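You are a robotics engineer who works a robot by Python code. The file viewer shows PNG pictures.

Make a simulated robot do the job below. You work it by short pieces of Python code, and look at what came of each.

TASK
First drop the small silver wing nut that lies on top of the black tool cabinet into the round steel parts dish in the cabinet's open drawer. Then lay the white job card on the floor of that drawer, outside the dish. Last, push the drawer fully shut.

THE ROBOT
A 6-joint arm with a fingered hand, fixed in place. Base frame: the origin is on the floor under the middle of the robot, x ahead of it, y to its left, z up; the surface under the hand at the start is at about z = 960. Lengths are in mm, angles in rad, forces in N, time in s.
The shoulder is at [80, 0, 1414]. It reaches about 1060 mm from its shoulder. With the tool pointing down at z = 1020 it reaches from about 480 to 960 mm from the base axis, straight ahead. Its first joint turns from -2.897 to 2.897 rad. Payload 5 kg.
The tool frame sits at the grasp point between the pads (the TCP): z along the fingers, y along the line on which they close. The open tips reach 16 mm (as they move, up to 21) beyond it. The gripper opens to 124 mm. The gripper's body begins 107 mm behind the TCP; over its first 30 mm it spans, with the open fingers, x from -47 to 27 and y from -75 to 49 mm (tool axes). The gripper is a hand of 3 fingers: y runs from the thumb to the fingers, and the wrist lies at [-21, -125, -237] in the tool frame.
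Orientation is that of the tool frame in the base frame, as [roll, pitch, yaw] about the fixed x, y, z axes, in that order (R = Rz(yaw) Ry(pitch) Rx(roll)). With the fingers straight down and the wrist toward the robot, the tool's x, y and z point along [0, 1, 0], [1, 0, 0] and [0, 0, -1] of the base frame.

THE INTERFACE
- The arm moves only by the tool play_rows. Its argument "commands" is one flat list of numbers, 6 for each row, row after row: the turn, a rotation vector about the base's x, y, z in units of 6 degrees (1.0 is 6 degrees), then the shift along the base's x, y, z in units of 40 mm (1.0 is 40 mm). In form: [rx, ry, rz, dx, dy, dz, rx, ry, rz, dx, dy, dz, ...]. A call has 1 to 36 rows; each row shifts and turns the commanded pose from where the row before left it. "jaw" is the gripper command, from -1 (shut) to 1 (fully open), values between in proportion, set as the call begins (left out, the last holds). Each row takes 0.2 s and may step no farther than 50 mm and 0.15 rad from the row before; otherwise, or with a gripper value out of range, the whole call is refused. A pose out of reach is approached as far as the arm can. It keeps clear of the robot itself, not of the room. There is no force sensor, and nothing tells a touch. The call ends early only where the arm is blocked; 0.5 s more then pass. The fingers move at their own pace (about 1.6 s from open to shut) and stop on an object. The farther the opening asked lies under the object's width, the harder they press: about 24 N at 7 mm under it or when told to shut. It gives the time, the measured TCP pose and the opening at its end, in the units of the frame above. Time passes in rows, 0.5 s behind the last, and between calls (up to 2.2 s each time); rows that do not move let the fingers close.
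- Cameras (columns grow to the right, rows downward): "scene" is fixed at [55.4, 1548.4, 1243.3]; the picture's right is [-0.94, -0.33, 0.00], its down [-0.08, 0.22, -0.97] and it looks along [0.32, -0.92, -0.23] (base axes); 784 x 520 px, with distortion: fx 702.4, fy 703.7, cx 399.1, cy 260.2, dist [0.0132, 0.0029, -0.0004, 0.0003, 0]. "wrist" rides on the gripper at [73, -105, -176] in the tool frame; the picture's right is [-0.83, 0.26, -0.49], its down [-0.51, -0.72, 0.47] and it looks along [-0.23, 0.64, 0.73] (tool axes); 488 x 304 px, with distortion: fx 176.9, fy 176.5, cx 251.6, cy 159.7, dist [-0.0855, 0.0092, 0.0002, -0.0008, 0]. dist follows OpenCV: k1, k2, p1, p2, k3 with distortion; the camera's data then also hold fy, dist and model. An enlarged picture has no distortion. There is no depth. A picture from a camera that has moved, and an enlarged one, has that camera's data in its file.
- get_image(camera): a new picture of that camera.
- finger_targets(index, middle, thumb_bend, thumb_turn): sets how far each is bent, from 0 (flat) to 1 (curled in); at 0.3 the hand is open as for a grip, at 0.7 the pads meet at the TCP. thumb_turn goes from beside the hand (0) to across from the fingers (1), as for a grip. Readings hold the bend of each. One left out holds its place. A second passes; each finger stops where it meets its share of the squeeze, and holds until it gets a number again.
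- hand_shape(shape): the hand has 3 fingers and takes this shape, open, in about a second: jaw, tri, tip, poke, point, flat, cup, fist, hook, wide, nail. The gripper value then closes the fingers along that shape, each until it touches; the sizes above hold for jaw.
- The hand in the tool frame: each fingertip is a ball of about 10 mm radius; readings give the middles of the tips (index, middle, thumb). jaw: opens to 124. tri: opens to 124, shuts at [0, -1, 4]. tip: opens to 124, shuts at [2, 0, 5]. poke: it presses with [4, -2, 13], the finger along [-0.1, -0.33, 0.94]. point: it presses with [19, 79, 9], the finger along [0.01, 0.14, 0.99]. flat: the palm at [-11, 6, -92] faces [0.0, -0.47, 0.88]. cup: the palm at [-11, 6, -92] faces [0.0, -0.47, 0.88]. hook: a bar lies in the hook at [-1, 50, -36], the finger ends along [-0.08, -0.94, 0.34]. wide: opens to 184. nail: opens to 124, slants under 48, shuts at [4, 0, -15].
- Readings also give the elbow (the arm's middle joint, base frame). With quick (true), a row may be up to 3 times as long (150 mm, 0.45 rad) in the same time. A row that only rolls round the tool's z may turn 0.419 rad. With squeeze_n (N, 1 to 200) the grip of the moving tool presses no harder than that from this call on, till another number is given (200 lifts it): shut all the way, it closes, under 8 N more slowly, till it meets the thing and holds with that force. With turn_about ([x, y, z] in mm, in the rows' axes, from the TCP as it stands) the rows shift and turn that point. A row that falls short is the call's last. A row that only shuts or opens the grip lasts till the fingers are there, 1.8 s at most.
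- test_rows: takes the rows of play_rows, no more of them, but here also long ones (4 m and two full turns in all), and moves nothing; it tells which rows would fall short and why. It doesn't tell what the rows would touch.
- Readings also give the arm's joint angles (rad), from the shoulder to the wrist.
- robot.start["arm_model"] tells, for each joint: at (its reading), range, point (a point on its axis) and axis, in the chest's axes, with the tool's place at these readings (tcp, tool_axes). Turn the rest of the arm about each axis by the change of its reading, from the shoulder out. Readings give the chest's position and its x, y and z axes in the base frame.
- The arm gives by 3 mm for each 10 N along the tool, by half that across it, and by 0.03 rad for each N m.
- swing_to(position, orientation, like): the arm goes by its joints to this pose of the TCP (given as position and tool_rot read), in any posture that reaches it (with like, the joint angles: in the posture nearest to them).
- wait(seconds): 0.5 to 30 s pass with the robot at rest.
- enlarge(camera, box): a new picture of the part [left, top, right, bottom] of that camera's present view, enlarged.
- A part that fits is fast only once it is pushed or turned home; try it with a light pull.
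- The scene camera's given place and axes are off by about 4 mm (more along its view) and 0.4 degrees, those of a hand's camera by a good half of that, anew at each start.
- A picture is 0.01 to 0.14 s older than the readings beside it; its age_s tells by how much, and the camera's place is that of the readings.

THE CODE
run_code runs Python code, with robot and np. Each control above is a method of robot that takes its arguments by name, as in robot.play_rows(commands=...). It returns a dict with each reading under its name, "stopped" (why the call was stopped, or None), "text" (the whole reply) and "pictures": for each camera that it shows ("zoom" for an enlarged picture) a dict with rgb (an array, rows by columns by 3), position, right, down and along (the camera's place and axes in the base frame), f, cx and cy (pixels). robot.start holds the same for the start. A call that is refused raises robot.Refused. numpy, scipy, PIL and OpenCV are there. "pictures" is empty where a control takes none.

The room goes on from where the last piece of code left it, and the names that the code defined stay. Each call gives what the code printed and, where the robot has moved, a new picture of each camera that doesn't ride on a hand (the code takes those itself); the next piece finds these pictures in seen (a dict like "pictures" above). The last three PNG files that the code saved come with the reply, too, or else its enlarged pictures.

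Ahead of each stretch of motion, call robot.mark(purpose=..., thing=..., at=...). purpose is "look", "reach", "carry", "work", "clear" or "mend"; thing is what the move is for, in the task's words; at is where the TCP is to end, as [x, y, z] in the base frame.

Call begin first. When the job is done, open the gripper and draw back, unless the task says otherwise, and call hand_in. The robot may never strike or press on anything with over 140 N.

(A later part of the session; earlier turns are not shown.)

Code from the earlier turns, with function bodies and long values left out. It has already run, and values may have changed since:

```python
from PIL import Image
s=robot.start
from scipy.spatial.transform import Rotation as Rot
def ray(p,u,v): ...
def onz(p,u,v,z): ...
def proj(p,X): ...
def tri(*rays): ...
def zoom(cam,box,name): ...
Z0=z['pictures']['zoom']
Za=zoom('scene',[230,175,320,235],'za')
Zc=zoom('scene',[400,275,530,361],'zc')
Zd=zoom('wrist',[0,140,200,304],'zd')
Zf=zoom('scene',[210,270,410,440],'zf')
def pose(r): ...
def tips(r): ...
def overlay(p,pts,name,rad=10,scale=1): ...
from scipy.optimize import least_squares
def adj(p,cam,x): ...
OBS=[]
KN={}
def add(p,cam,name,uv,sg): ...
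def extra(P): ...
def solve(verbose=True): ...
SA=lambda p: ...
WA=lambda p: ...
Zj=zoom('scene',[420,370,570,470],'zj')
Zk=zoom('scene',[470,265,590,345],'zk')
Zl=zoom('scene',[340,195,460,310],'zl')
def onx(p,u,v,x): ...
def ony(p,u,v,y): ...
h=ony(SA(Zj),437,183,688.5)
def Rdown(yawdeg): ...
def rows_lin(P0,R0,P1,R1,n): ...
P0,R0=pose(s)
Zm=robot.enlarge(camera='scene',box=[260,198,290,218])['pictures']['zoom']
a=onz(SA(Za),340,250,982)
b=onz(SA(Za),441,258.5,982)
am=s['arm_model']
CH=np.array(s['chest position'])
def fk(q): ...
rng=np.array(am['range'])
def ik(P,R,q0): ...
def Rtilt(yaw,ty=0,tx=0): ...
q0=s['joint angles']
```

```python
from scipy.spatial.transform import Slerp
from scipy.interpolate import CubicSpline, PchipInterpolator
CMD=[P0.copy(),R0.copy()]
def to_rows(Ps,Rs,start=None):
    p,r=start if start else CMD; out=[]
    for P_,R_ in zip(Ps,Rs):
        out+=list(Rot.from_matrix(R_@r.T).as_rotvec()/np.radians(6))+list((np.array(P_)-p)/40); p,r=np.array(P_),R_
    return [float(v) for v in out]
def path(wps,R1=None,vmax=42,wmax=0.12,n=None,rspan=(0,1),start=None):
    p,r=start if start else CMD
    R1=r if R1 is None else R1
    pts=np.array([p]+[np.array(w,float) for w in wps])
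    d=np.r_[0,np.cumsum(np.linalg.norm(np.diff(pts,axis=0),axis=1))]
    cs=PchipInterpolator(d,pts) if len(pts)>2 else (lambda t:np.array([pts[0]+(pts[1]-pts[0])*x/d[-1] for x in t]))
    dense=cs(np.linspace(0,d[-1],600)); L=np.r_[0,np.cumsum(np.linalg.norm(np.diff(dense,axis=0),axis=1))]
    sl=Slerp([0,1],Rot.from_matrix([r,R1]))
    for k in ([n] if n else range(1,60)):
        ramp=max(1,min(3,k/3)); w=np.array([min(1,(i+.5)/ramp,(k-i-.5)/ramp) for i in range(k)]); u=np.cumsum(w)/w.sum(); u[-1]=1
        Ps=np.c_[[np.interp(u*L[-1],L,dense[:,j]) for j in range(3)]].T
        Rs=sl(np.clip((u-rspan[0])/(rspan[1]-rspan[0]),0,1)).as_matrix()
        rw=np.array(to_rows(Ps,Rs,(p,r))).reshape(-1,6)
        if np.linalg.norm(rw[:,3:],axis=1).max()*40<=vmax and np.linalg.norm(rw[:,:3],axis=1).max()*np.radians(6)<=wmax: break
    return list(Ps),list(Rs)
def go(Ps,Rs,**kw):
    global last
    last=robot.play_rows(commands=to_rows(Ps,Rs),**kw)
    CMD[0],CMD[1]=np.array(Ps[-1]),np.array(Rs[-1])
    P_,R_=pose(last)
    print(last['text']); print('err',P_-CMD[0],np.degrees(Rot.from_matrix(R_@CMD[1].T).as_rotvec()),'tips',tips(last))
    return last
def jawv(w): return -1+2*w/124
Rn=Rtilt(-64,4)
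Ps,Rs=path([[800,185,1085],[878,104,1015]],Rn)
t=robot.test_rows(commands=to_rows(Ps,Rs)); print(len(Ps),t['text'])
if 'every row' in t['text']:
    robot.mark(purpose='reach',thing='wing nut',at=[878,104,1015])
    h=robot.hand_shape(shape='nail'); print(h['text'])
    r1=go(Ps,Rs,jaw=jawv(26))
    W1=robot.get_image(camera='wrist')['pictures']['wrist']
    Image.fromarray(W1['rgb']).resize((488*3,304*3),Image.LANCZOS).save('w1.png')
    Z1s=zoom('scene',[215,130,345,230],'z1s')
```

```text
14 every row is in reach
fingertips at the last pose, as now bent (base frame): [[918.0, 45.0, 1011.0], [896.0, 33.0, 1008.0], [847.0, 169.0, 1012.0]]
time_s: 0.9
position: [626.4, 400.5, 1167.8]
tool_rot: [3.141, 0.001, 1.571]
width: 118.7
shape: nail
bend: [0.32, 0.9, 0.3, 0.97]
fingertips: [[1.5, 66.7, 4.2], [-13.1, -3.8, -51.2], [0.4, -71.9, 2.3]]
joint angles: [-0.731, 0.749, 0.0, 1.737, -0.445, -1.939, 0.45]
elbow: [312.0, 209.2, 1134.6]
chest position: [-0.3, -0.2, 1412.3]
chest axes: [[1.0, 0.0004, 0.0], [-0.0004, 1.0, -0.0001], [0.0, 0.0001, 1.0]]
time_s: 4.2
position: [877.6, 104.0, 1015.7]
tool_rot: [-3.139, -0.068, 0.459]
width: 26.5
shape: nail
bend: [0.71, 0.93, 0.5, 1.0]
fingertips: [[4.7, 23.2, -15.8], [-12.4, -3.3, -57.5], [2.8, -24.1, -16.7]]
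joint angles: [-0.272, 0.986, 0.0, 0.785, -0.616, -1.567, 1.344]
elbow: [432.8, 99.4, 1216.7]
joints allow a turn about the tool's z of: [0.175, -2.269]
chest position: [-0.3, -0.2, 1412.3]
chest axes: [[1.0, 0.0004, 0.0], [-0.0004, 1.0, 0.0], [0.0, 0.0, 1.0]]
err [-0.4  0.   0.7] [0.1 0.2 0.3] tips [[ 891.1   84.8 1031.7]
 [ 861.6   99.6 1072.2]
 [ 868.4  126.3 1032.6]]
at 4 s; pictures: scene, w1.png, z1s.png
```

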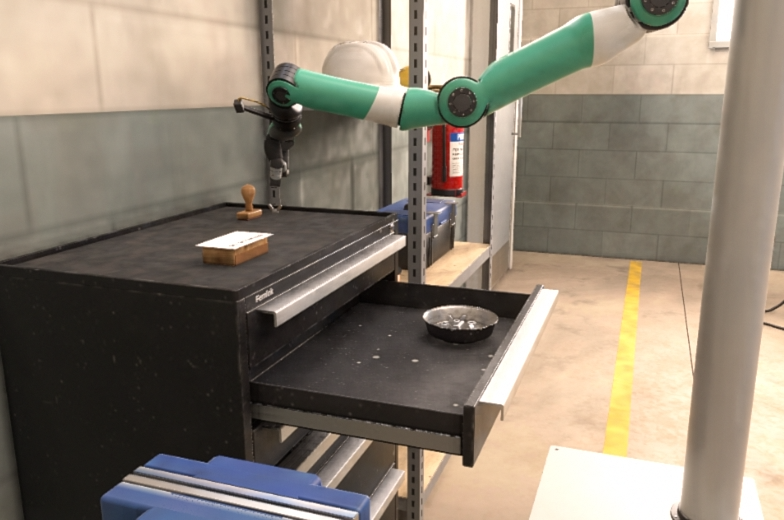

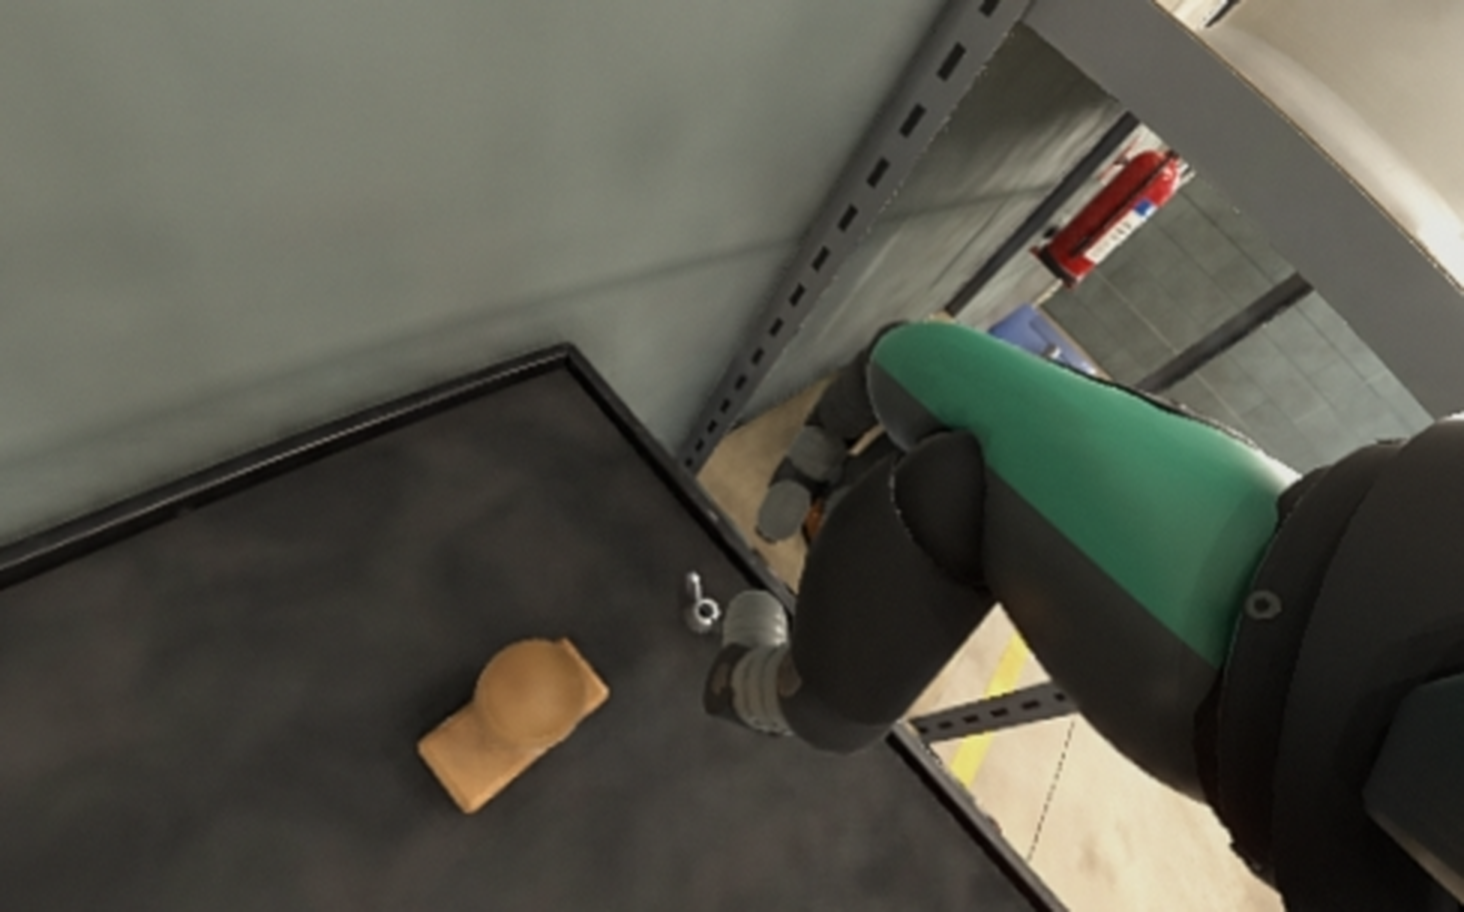

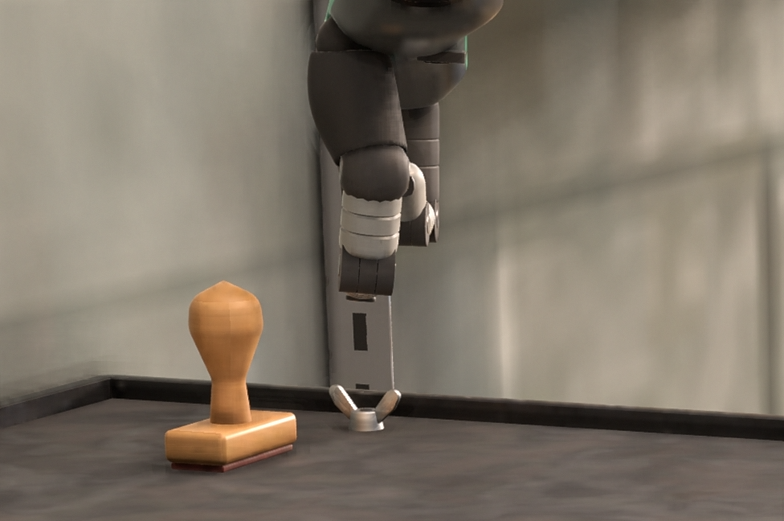

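```python
def zoom2(cam,box,name,sc=2):
    p=robot.enlarge(camera=cam,box=box)['pictures']['zoom']
    im=Image.fromarray(p['rgb']); im.resize((im.width*sc,im.height*sc),Image.LANCZOS).save(name+'.png'); return p
def dn(uv,sc=2): return (np.array(uv,float)+.5)/sc-.5
Zn=zoom2('wrist',[205,160,290,230],'zn',3)
Zo=zoom2('wrist',[130,100,270,280],'zo',3)
Zp=zoom('scene',[255,165,300,215],'zp')
```

```text
at 4 s; pictures: zn.png, zo.png, zp.png
```

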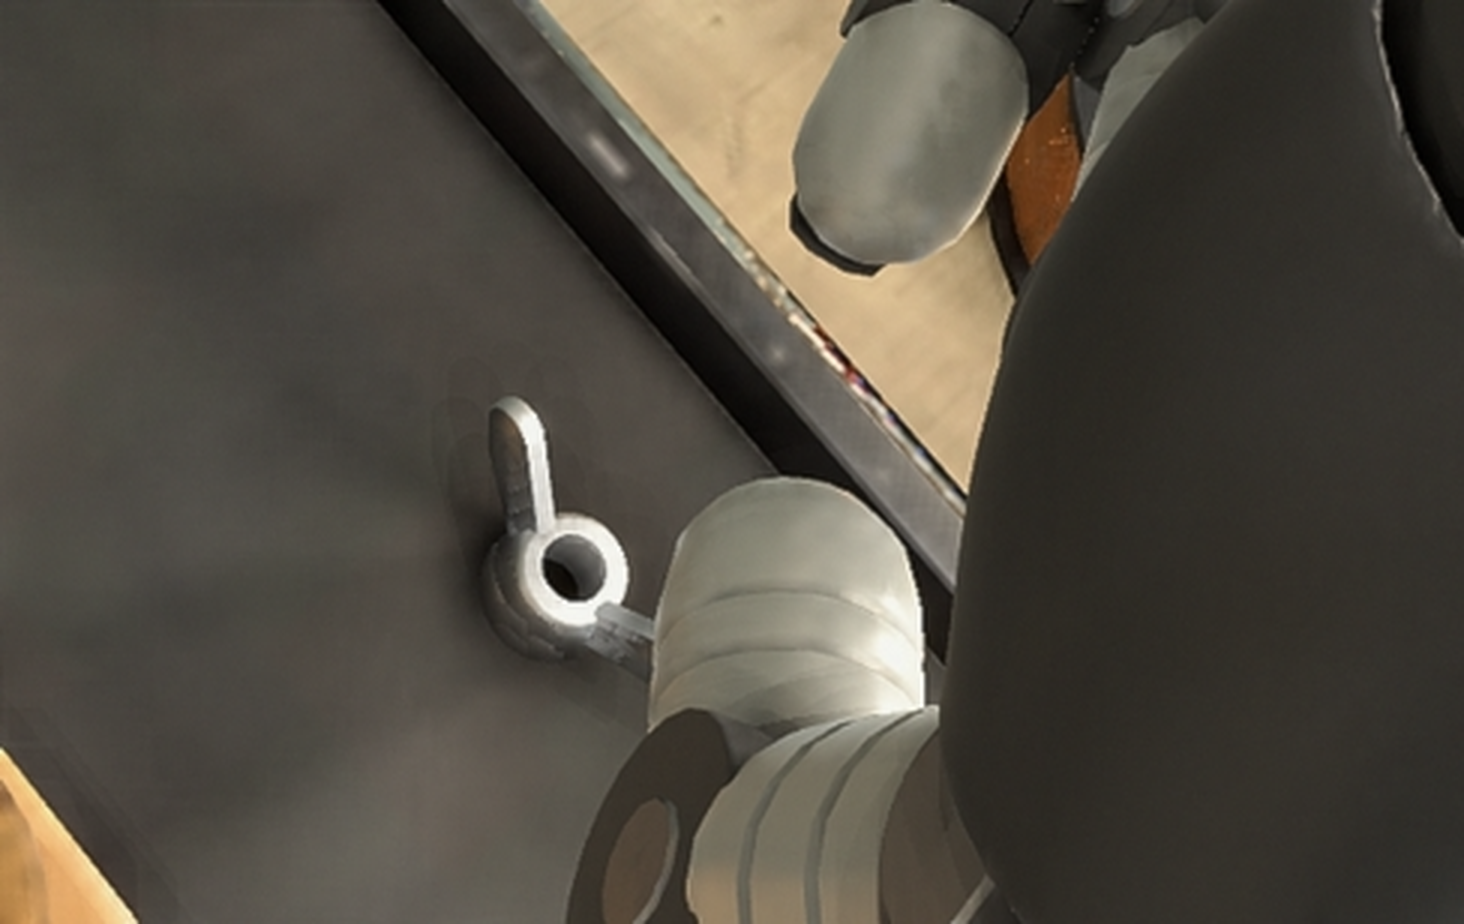

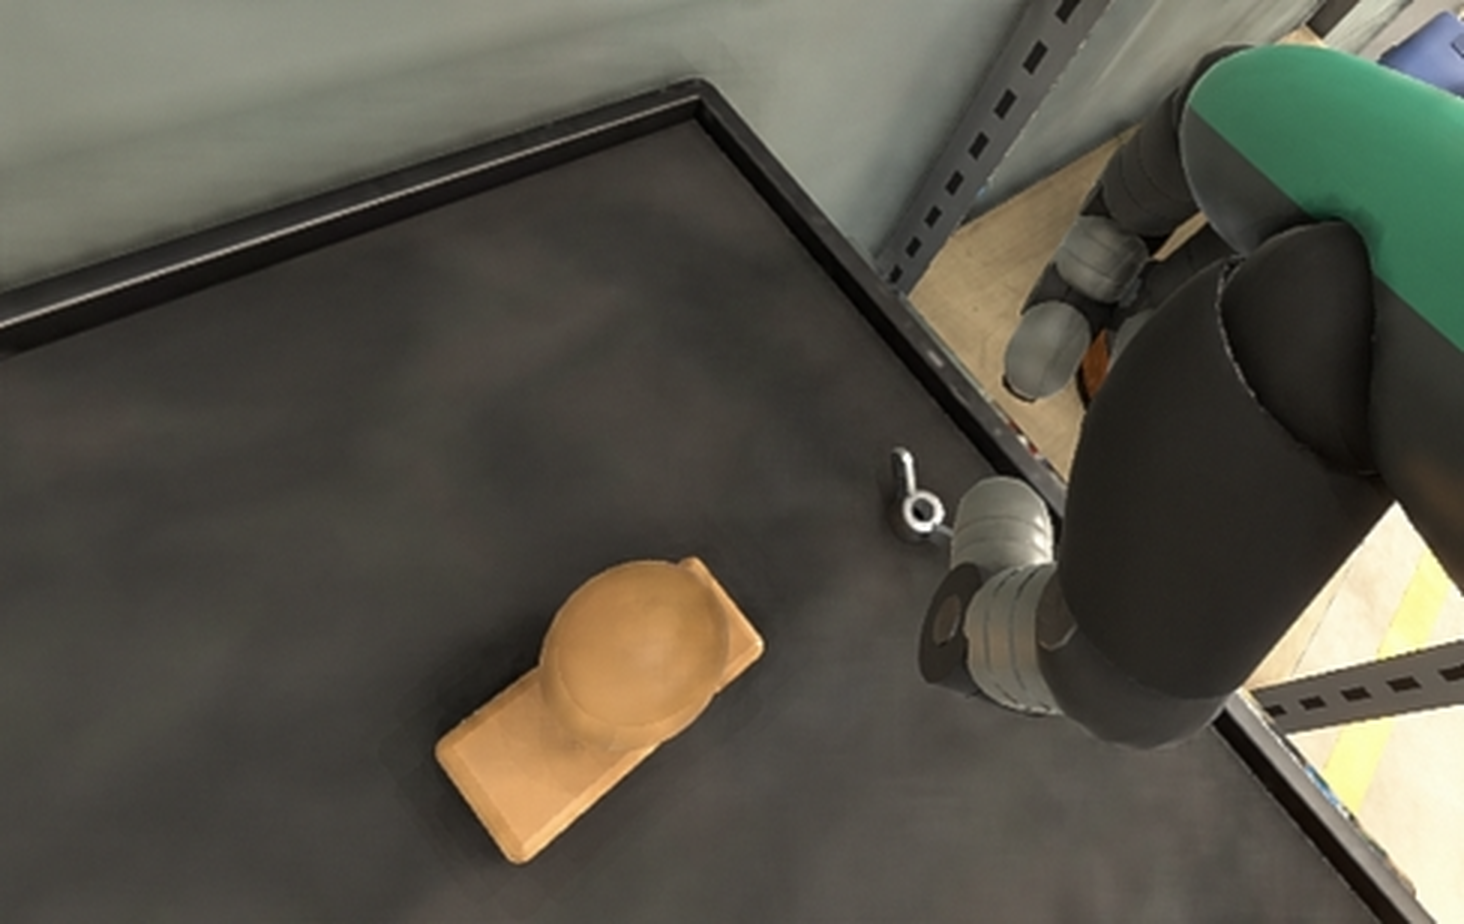

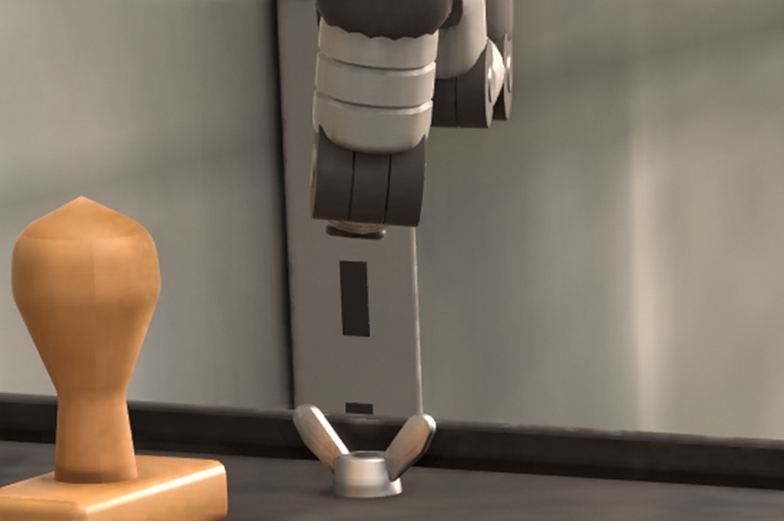

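```python
add(Zn,'w','hub',dn((574,567),3),0.7); add(Zm,'s','hub',(393,271),2)
add(Zn,'w','wing',dn((518,404),3),1.2); add(Zm,'s','wing',(302,196),3)
add(Zo,'w','corn',dn((696,117),3),0.8); add(Z1s,'s','corn',(112,398),1.5)
T1=tips(r1)
KN['u0']=(T1[0],1.0); add(Zn,'w','u0',dn((890,168),3),3)
KN['u2']=(T1[2],1.0); add(Zn,'w','u2',dn((790,600),3),4)
XC,P=solve()
print('base ctr',onz(WA(Zn),*dn((548,594),3),P['corn'][2]))
print('rim inner bottom',[onz(WA(Zn),*dn(uv,3),P['corn'][2]) for uv in ((378,0),(775,470))])
print('rim inner top',[ony(WA(Zn),*dn(uv,3),onz(WA(Zn),*dn((775,470),3),P['corn'][2])[1]) for uv in ((440,0),(860,490))])
print('nut base scene',ony(SA(Zm),393,327,P['hub'][1]),ony(SA(Zm),341,326,P['hub'][1]+4),ony(SA(Zm),446,326,P['hub'][1]-4))
print('thumb nail low',ony(SA(Zp),355,238,T1[2][1]-6),'knuckle low',ony(SA(Zp),366,224,T1[2][1]+22))
overlay(WA(Zn),T1[[0,2]],'on',scale=3)
```

```text
cost 10.022971005578217 [-0.51, -3.18, -4.95, -0.27, -0.41, -0.11, 1.38, 2.33, -0.03, -0.0, 0.05, -0.04]
+x+y [755.9 595.2 993.5] [[0.2, -0.1], [0.0, -0.3]]
+x-y [755.6 469.  993.6] [[0.1, 0.6], [0.2, -0.1]]
-x+y [680.  595.3 993.4] [[-0.4, -0.8], [-0.2, 0.5]]
-x-y [680.  468.9 993.6] [[-0.1, 0.3], [0.1, 0.1]]
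corn [1039.    69.8  960.8] [[-0.5, -0.4], [1.1, 0.2]]
hub [883.2 103.8 969.7] [[-0.0, -0.0], [0.1, -0.0]]
sp0 [509.1 408.4 760. ] [[-0.3, -0.5], [-0.2, 0.3]]
sp1 [528.7 444.8 760.1] [[-0.3, -0.3], [-0.1, 0.3]]
sp2 [525.6 290.4 760.2] [[-0.1, 0.6], [0.3, 0.1]]
sp3 [520.3 368.4 760.1] [[0.5, -0.1], [-0.1, -0.5]]
sp4 [434.8 400.7 760.2] [[0.6, 0.3], [0.0, -0.5]]
t0 [ 697.7  409.5 1163.7] [[-1.3, 0.7], [0.4, 0.2]]
t1 [ 699.   384.6 1163.1] [[0.4, -0.7], [-0.6, 0.9]]
t2 [ 554.4  400.5 1165. ] [[3.1, -2.4], [-0.8, -1.7]]
u0 [ 891.5   85.  1031.6] [[1.1, 0.3]]
u2 [ 869.3  125.5 1033. ] [[-0.5, 4.6]]
wing [899.8 101.9 979.8] [[0.8, 0.2], [-2.4, 0.7]]
base ctr [882.8 103.6 960.8]
rim inner bottom [array([951.6,  70. , 960.8]), array([875.9,  70.3, 960.8])]
rim inner top [array([944.6,  70.3, 971.4]), array([868. ,  70.3, 971.7])]
nut base scene [883.6 103.8 961.1] [890.2 107.8 961.5] [876.8  99.8 961. ]
thumb nail low [ 874.3  120.3 1021.6] knuckle low [ 855.4  148.3 1029.2]
at 4 s; pictures: on.png
```

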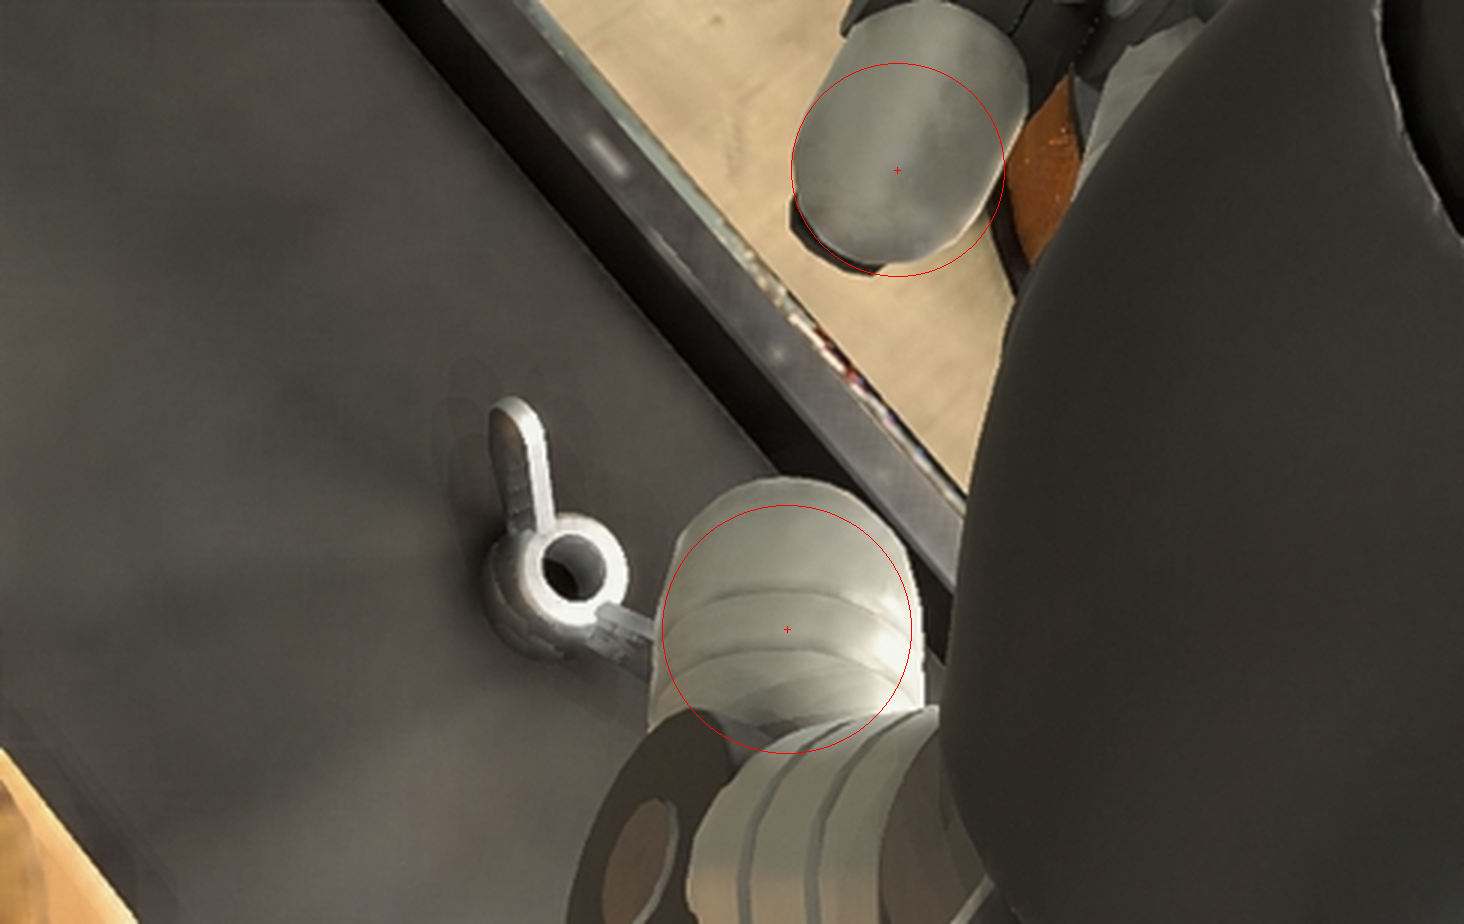

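```python
OBS[:]=[o for o in OBS if o[2]!='u2']
XC,P=solve(False); print(P['hub'],P['corn'])
mid=(T1[0]+T1[2])/2
tgt=np.array([P['hub'][0]-0.45,P['hub'][1]+0.8,972.3])
G=CMD[0]+tgt-mid; print(G)
robot.mark(purpose='reach',thing='wing nut',at=G.tolist())
Ps,Rs=path([[G[0],G[1],G[2]+28],G],n=6)
r2=go(Ps,Rs,jaw=jawv(22))
Zq=zoom2('wrist',[205,150,300,235],'zq',3)
Zr=zoom('scene',[250,180,300,225],'zr')
```

```text
[883.4 103.5 969.8] [1039.2   69.6  960.9]
[881.2 102.8 955.1]
time_s: 5.7
position: [882.6, 104.0, 959.6]
tool_rot: [3.137, -0.074, 0.457]
width: 21.7
shape: nail
bend: [0.72, 0.93, 0.5, 1.0]
fingertips: [[4.3, 19.9, -15.2], [-12.4, -3.3, -57.5], [3.5, -22.2, -16.9]]
joint angles: [-0.274, 1.0, 0.0, 0.6, -0.634, -1.426, 1.45]
elbow: [439.0, 96.7, 1224.1]
joints allow a turn about the tool's z of: [0.0, -2.094]
chest position: [-0.7, -0.3, 1412.3]
chest axes: [[1.0, 0.0004, 0.0003], [-0.0004, 1.0, 0.0], [-0.0003, 0.0, 1.0]]
err [1.4 1.2 4.5] [-0.1 -0.3  0.2] tips [[ 894.2   87.6  975.2]
 [ 866.1   99.9 1016. ]
 [ 874.8  125.   976.6]]
at 6 s; pictures: scene, zq.png, zr.png
```

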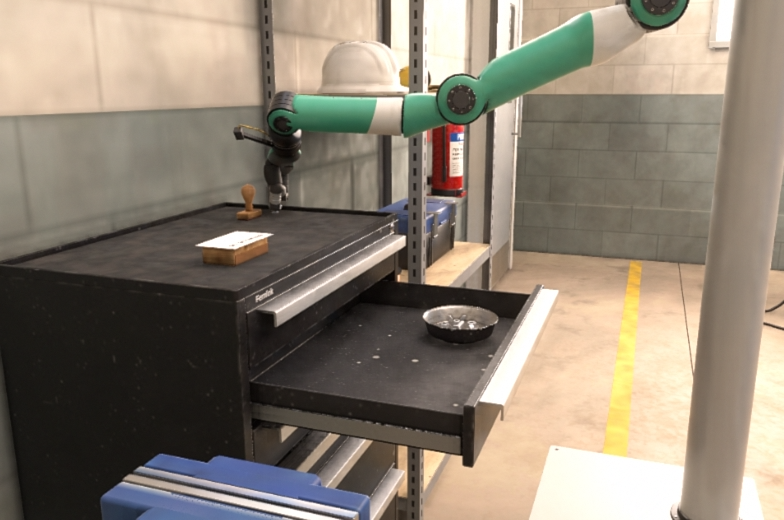

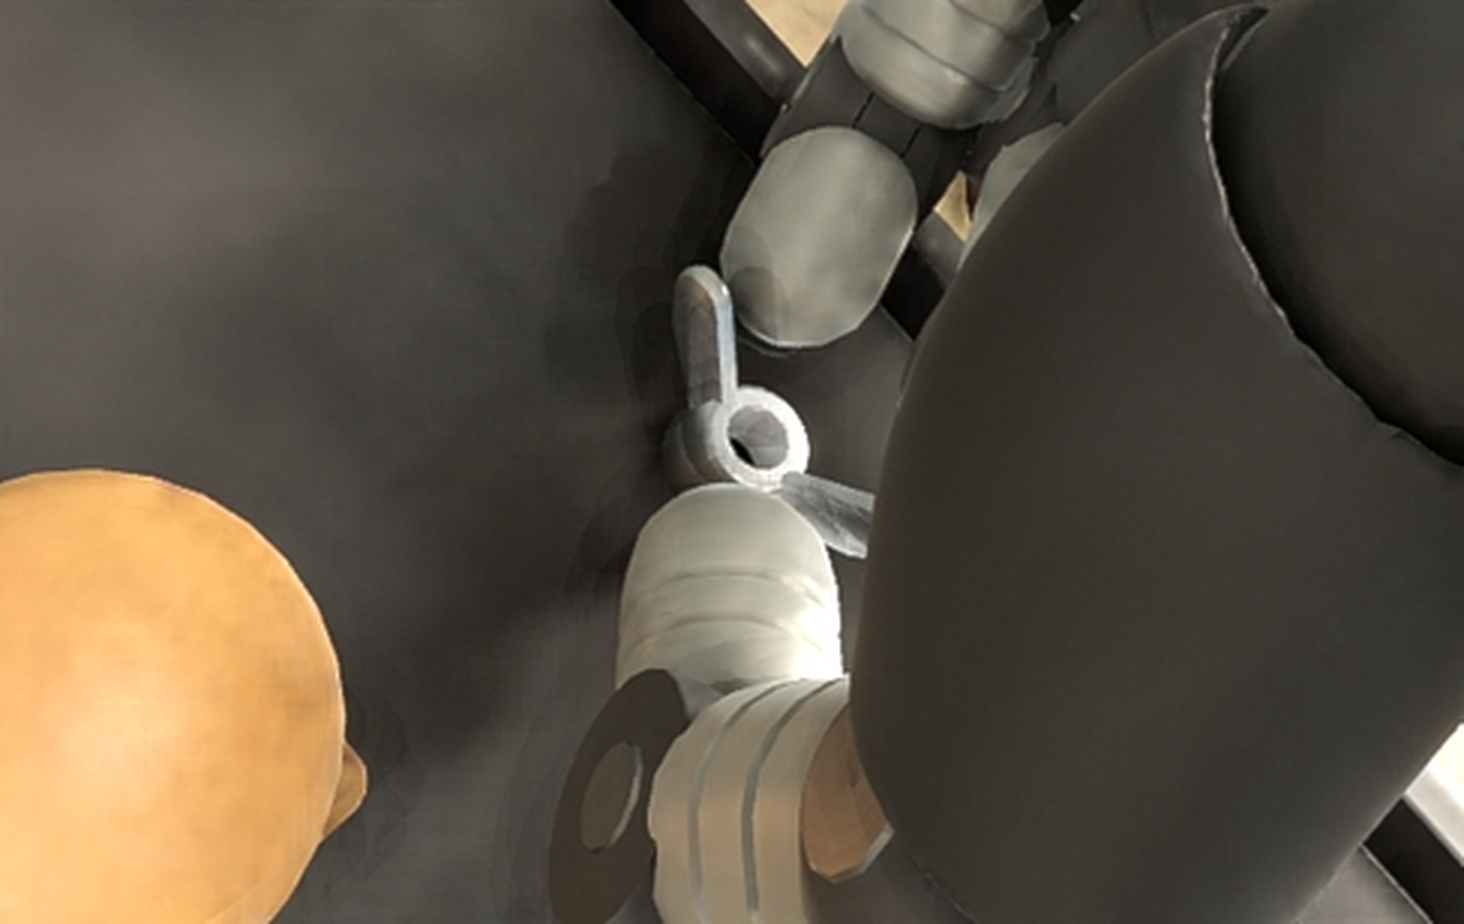

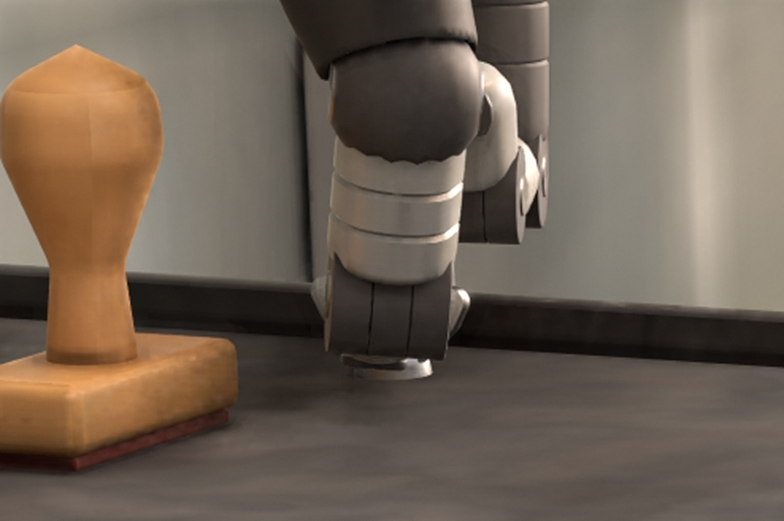

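```python
G2=CMD[0]+np.array([-1.5,0,0])
robot.mark(purpose='reach',thing='wing nut',at=G2.tolist())
r3=go([G2]*4,[CMD[1]]*4,jaw=-1,squeeze_n=5)
Zs=zoom2('wrist',[205,150,300,235],'zs',3)
Zt=zoom('scene',[250,180,300,225],'zt')
```

```text
time_s: 7.0
position: [883.3, 103.6, 955.7]
tool_rot: [3.139, -0.072, 0.462]
width: 9.2
shape: nail
bend: [0.74, 0.95, 0.5, 1.0]
fingertips: [[5.6, 13.0, -15.5], [-12.7, -5.5, -60.1], [2.8, -17.2, -16.9]]
joint angles: [-0.272, 0.993, 0.0, 0.607, -0.628, -1.424, 1.445]
elbow: [436.8, 100.3, 1215.6]
joints allow a turn about the tool's z of: [0.0, -2.094]
chest position: [-0.4, -0.2, 1412.3]
chest axes: [[1.0, 0.0004, 0.0001], [-0.0004, 1.0, 0.0], [-0.0001, 0.0, 1.0]]
err [3.6 0.8 0.6] [-0.1 -0.2  0.5] tips [[ 893.1   94.   971.6]
 [ 865.6  101.1 1014.7]
 [ 877.   119.7  972.7]]
at 7 s; pictures: scene, zs.png, zt.png
```

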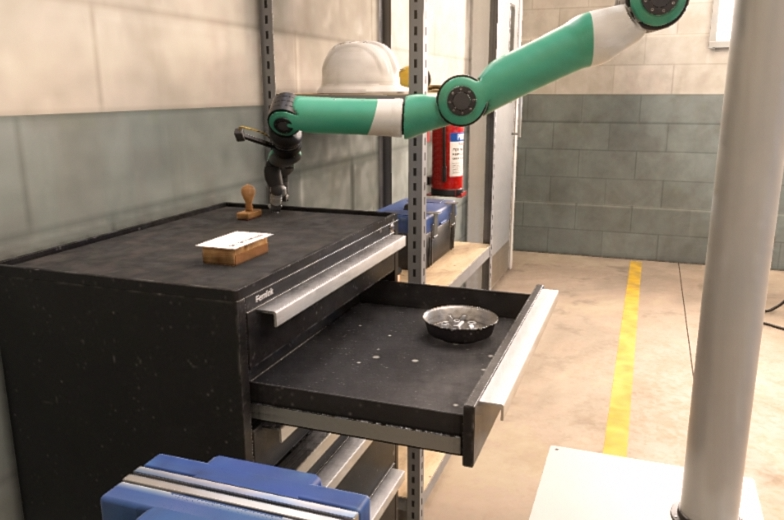

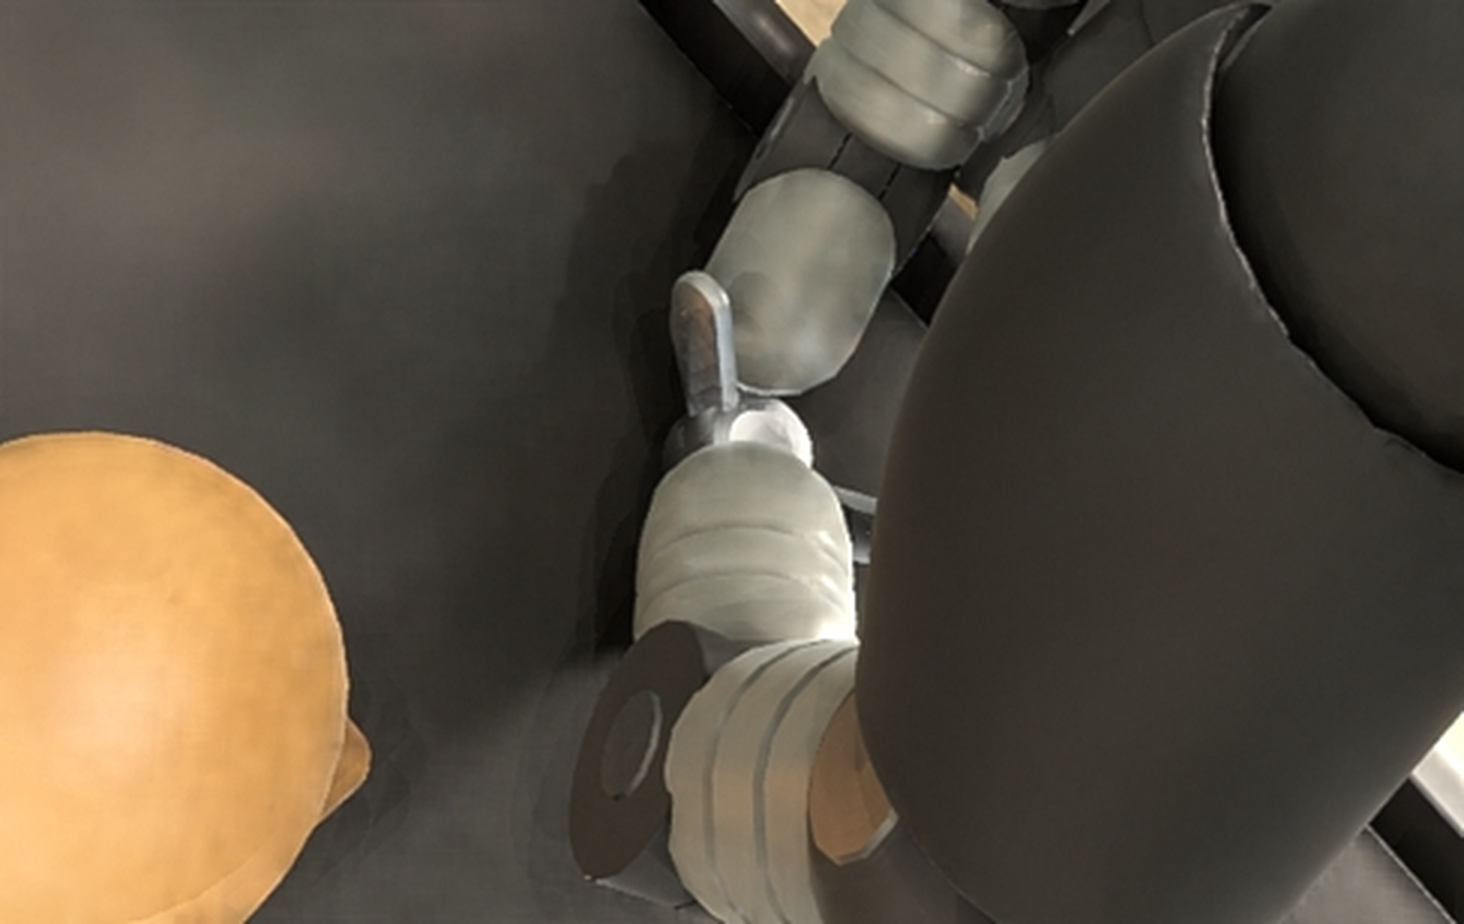

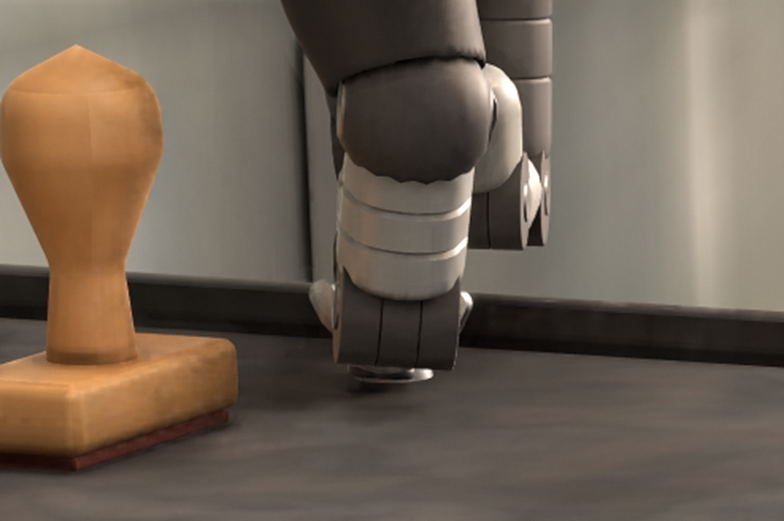

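```python
robot.mark(purpose='carry',thing='wing nut',at=[394,232,800])
Ps=[CMD[0]+np.array([0,0,d]) for d in (6,14,22,30,40)]
r4=go(Ps,[CMD[1]]*5)
Zu=zoom2('wrist',[205,150,300,235],'zu',3)
Zv=zoom('scene',[245,165,305,220],'zv')
```

```text
time_s: 8.5
position: [879.2, 105.1, 993.9]
tool_rot: [-3.14, -0.072, 0.454]
width: 5.6
shape: nail
bend: [0.74, 0.97, 0.5, 1.0]
fingertips: [[5.5, 11.4, -13.5], [-13.0, -4.5, -64.9], [2.4, -16.7, -15.9]]
joint angles: [-0.274, 0.988, 0.0, 0.719, -0.623, -1.518, 1.389]
elbow: [432.6, 98.1, 1219.8]
joints allow a turn about the tool's z of: [0.175, -2.269]
chest position: [-0.2, -0.3, 1412.3]
chest axes: [[1.0, 0.0004, -0.0001], [-0.0004, 1.0, 0.0], [0.0001, 0.0, 1.0]]
err [-0.5  2.3 -1.2] [ 0.1 -0.1  0. ] tips [[ 888.3   96.8 1007.7]
 [ 861.4  101.3 1057.7]
 [ 873.   120.6 1010. ]]
at 8 s; pictures: scene, zu.png, zv.png
```

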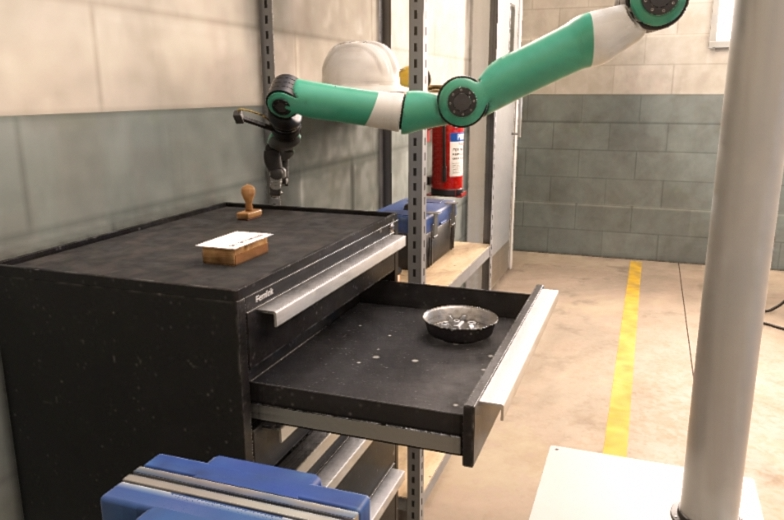

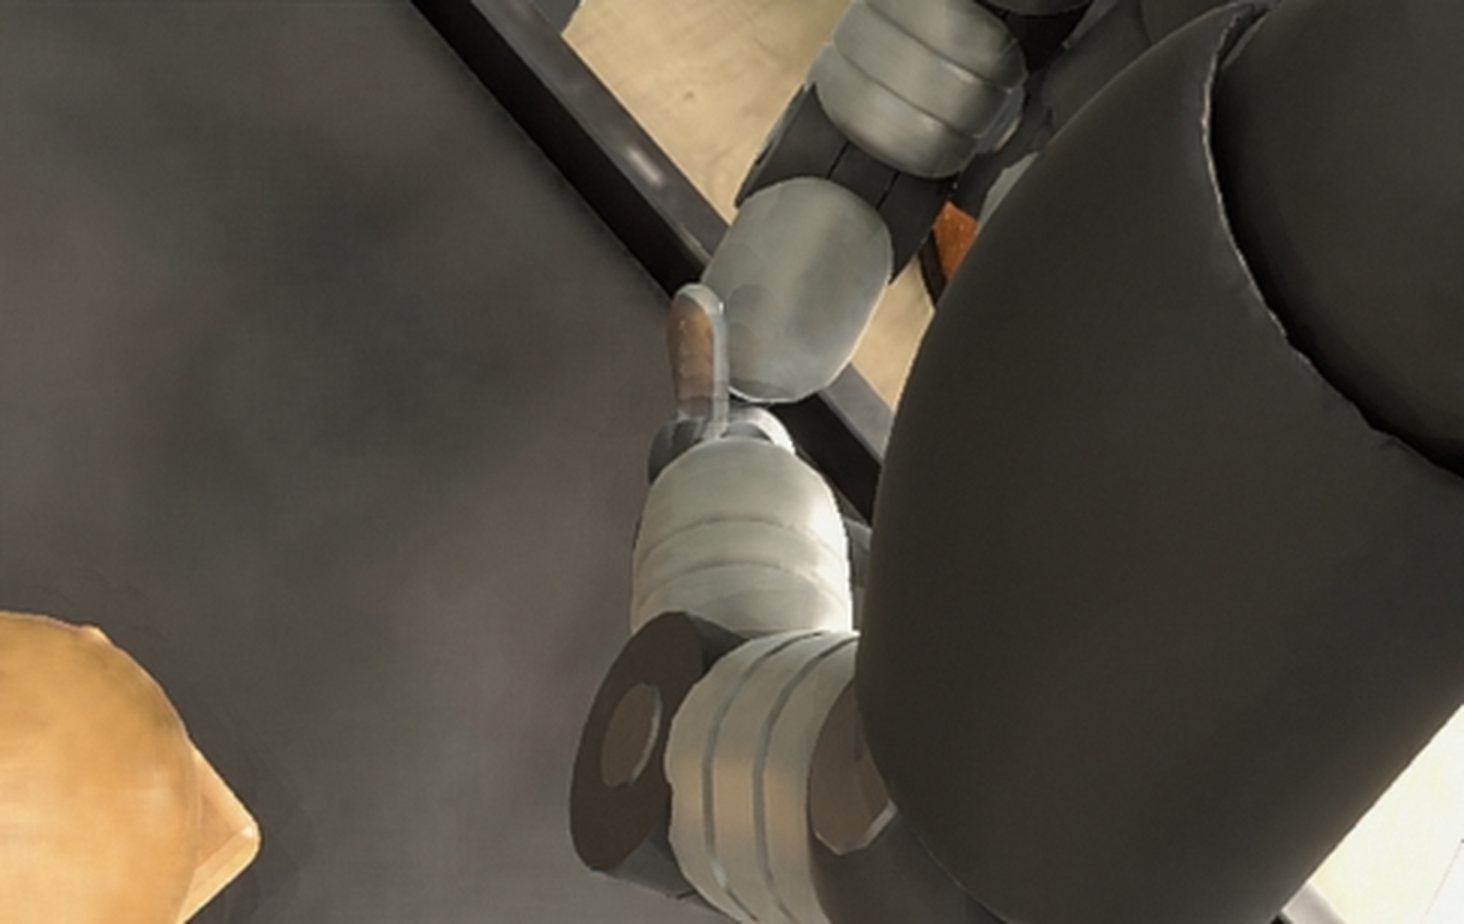

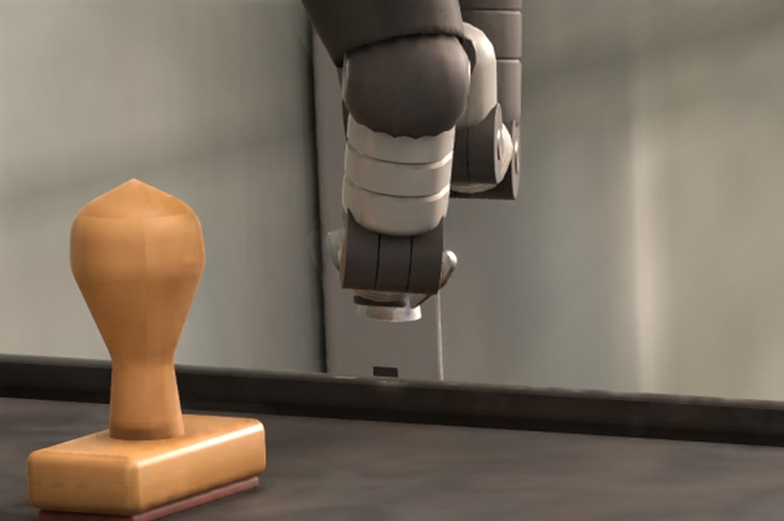

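```python
rim_s=[(138,250),(590,268),(364,185),(364,328),(200,200),(520,213),(220,312),(520,312)]
def fitrim(zz,pts):
    Q=np.array([onz(p,*uv,zz)[:2] for p,uv in pts])
    so=least_squares(lambda c:np.linalg.norm(Q-c[:2],axis=1)-c[2],[390,240,75]); return so.x,so.fun
for zz in (792,796,800,804):
    c,f=fitrim(zz,[(SA(Zc),uv) for uv in rim_s]); wp=onz(WA(Zd),418,303,zz)
    print(zz,c,f,'wrist pt r',np.linalg.norm(wp[:2]-c[:2]))
Rd=Rtilt(-12,0)
Ps,Rs=path([[790,128,1025],[570,205,1022],[430,240,930],[392,243,835]],Rd,vmax=40,rspan=(0.03,0.8))
t=robot.test_rows(commands=to_rows(Ps,Rs)); print(len(Ps),t['text'])
q=r4['joint angles']
for p_,r_ in list(zip(Ps,Rs))[::2]:
    q,e=ik(p_,r_,q); print(p_,np.round(q,2).tolist(),round(e,1),fk(q)[2][3],fk(q)[2][5])
if 'every row' in t['text']:
    r5=go(Ps,Rs)
    W5=robot.get_image(camera='wrist')['pictures']['wrist']
    Zw=zoom2('wrist',[150,130,320,290],'zw',3)
    Zx=zoom('scene',[400,255,530,355],'zx')
```

```text
792 [399.3 220.   76.9] [-2.2  1.2  0.7 -0.8  1.5 -1.9  1.5 -0. ] wrist pt r 70.65287376462211
796 [396.3 231.7  76.3] [-2.1  1.2  0.7 -0.8  1.5 -1.9  1.5 -0. ] wrist pt r 71.18876655665655
800 [393.3 243.4  75.6] [-2.1  1.2  0.7 -0.8  1.4 -1.9  1.5 -0. ] wrist pt r 73.27589893181948
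804 [390.2 255.1  74.9] [-2.1  1.2  0.7 -0.8  1.4 -1.9  1.5 -0. ] wrist pt r 76.7878862642641
19 every row is in reach
fingertips at the last pose, as now bent (base frame): [[405.0, 247.0, 848.0], [386.0, 231.0, 899.0], [377.0, 250.0, 850.0]]
[874.1 104.3 997.7] [-0.28, 0.97, 0.0, 0.78, -0.62, -1.55, 1.37] 0.0 [ 429.9   99.1 1209.2] [ 785.3  199.9 1233.1]
[ 828.8  116.6 1017.3] [-0.31, 0.81, 0.0, 1.13, -0.62, -1.69, 1.21] 0.0 [ 393.1   98.8 1156. ] [ 733.9  206.4 1252.7]
[ 756.7  138.9 1024.9] [-0.36, 0.63, 0.0, 1.49, -0.62, -1.8, 1.03] 0.0 [ 338.7   97.8 1100.9] [ 651.2  216.1 1260.3]
[ 685.   165.1 1024.4] [-0.44, 0.48, 0.0, 1.75, -0.61, -1.86, 0.9] 0.0 [ 286.3   95.9 1063.4] [ 570.8  228.2 1259.8]
[ 613.2  191.2 1023.1] [-0.53, 0.35, 0.0, 1.97, -0.61, -1.91, 0.81] 0.0 [ 236.3   90.6 1037. ] [ 492.6  239.3 1258.9]
[ 540.8  213.3 1016.3] [-0.63, 0.22, 0.0, 2.14, -0.6, -1.94, 0.74] 0.0 [ 185.6   77.1 1016.8] [ 416.   245.4 1252.6]
[476.9 230.6 979. ] [-0.74, 0.06, 0.0, 2.24, -0.58, -1.88, 0.75] 0.0 [ 127.7   43.5 1000.7] [ 350.3  246.4 1216. ]
[425.7 240.4 923.7] [-0.84, -0.1, 0.0, 2.24, -0.56, -1.75, 0.84] 0.0 [ 78.6  -1.4 995.6] [ 299.2  245.5 1161.2]
[397.9 242.8 859.8] [-0.91, -0.2, 0.0, 2.15, -0.57, -1.62, 0.99] 0.0 [ 53.3 -34.4 997.8] [ 271.3  247.8 1097.3]
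[392. 243. 835.] [-0.93, -0.22, 0.0, 2.1, -0.58, -1.57, 1.05] 0.0 [ 48.1 -42.5 998.9] [ 265.4  248.  1072.5]
time_s: 12.7
position: [392.8, 245.2, 834.0]
tool_rot: [-3.137, 0.001, 1.358]
width: 6.4
shape: nail
bend: [0.74, 0.98, 0.5, 1.0]
fingertips: [[5.5, 11.4, -13.5], [-14.1, -4.4, -65.5], [2.4, -16.7, -15.9]]
joint angles: [-0.925, -0.218, 0.0, 2.094, -0.572, -1.573, 1.045]
elbow: [50.2, -42.6, 998.0]
joints allow a turn about the tool's z of: [0.698, -2.443]
chest position: [-0.3, -0.3, 1412.3]
chest axes: [[1.0, 0.0004, 0.0], [-0.0004, 1.0, 0.0], [0.0, 0.0, 1.0]]
err [ 0.8  2.2 -1. ] [-0.   0.3 -0.2] tips [[405.2 248.2 847.4]
 [385.8 232.3 899.5]
 [377.1 251.1 850. ]]
at 13 s; pictures: scene, zw.png, zx.png
```

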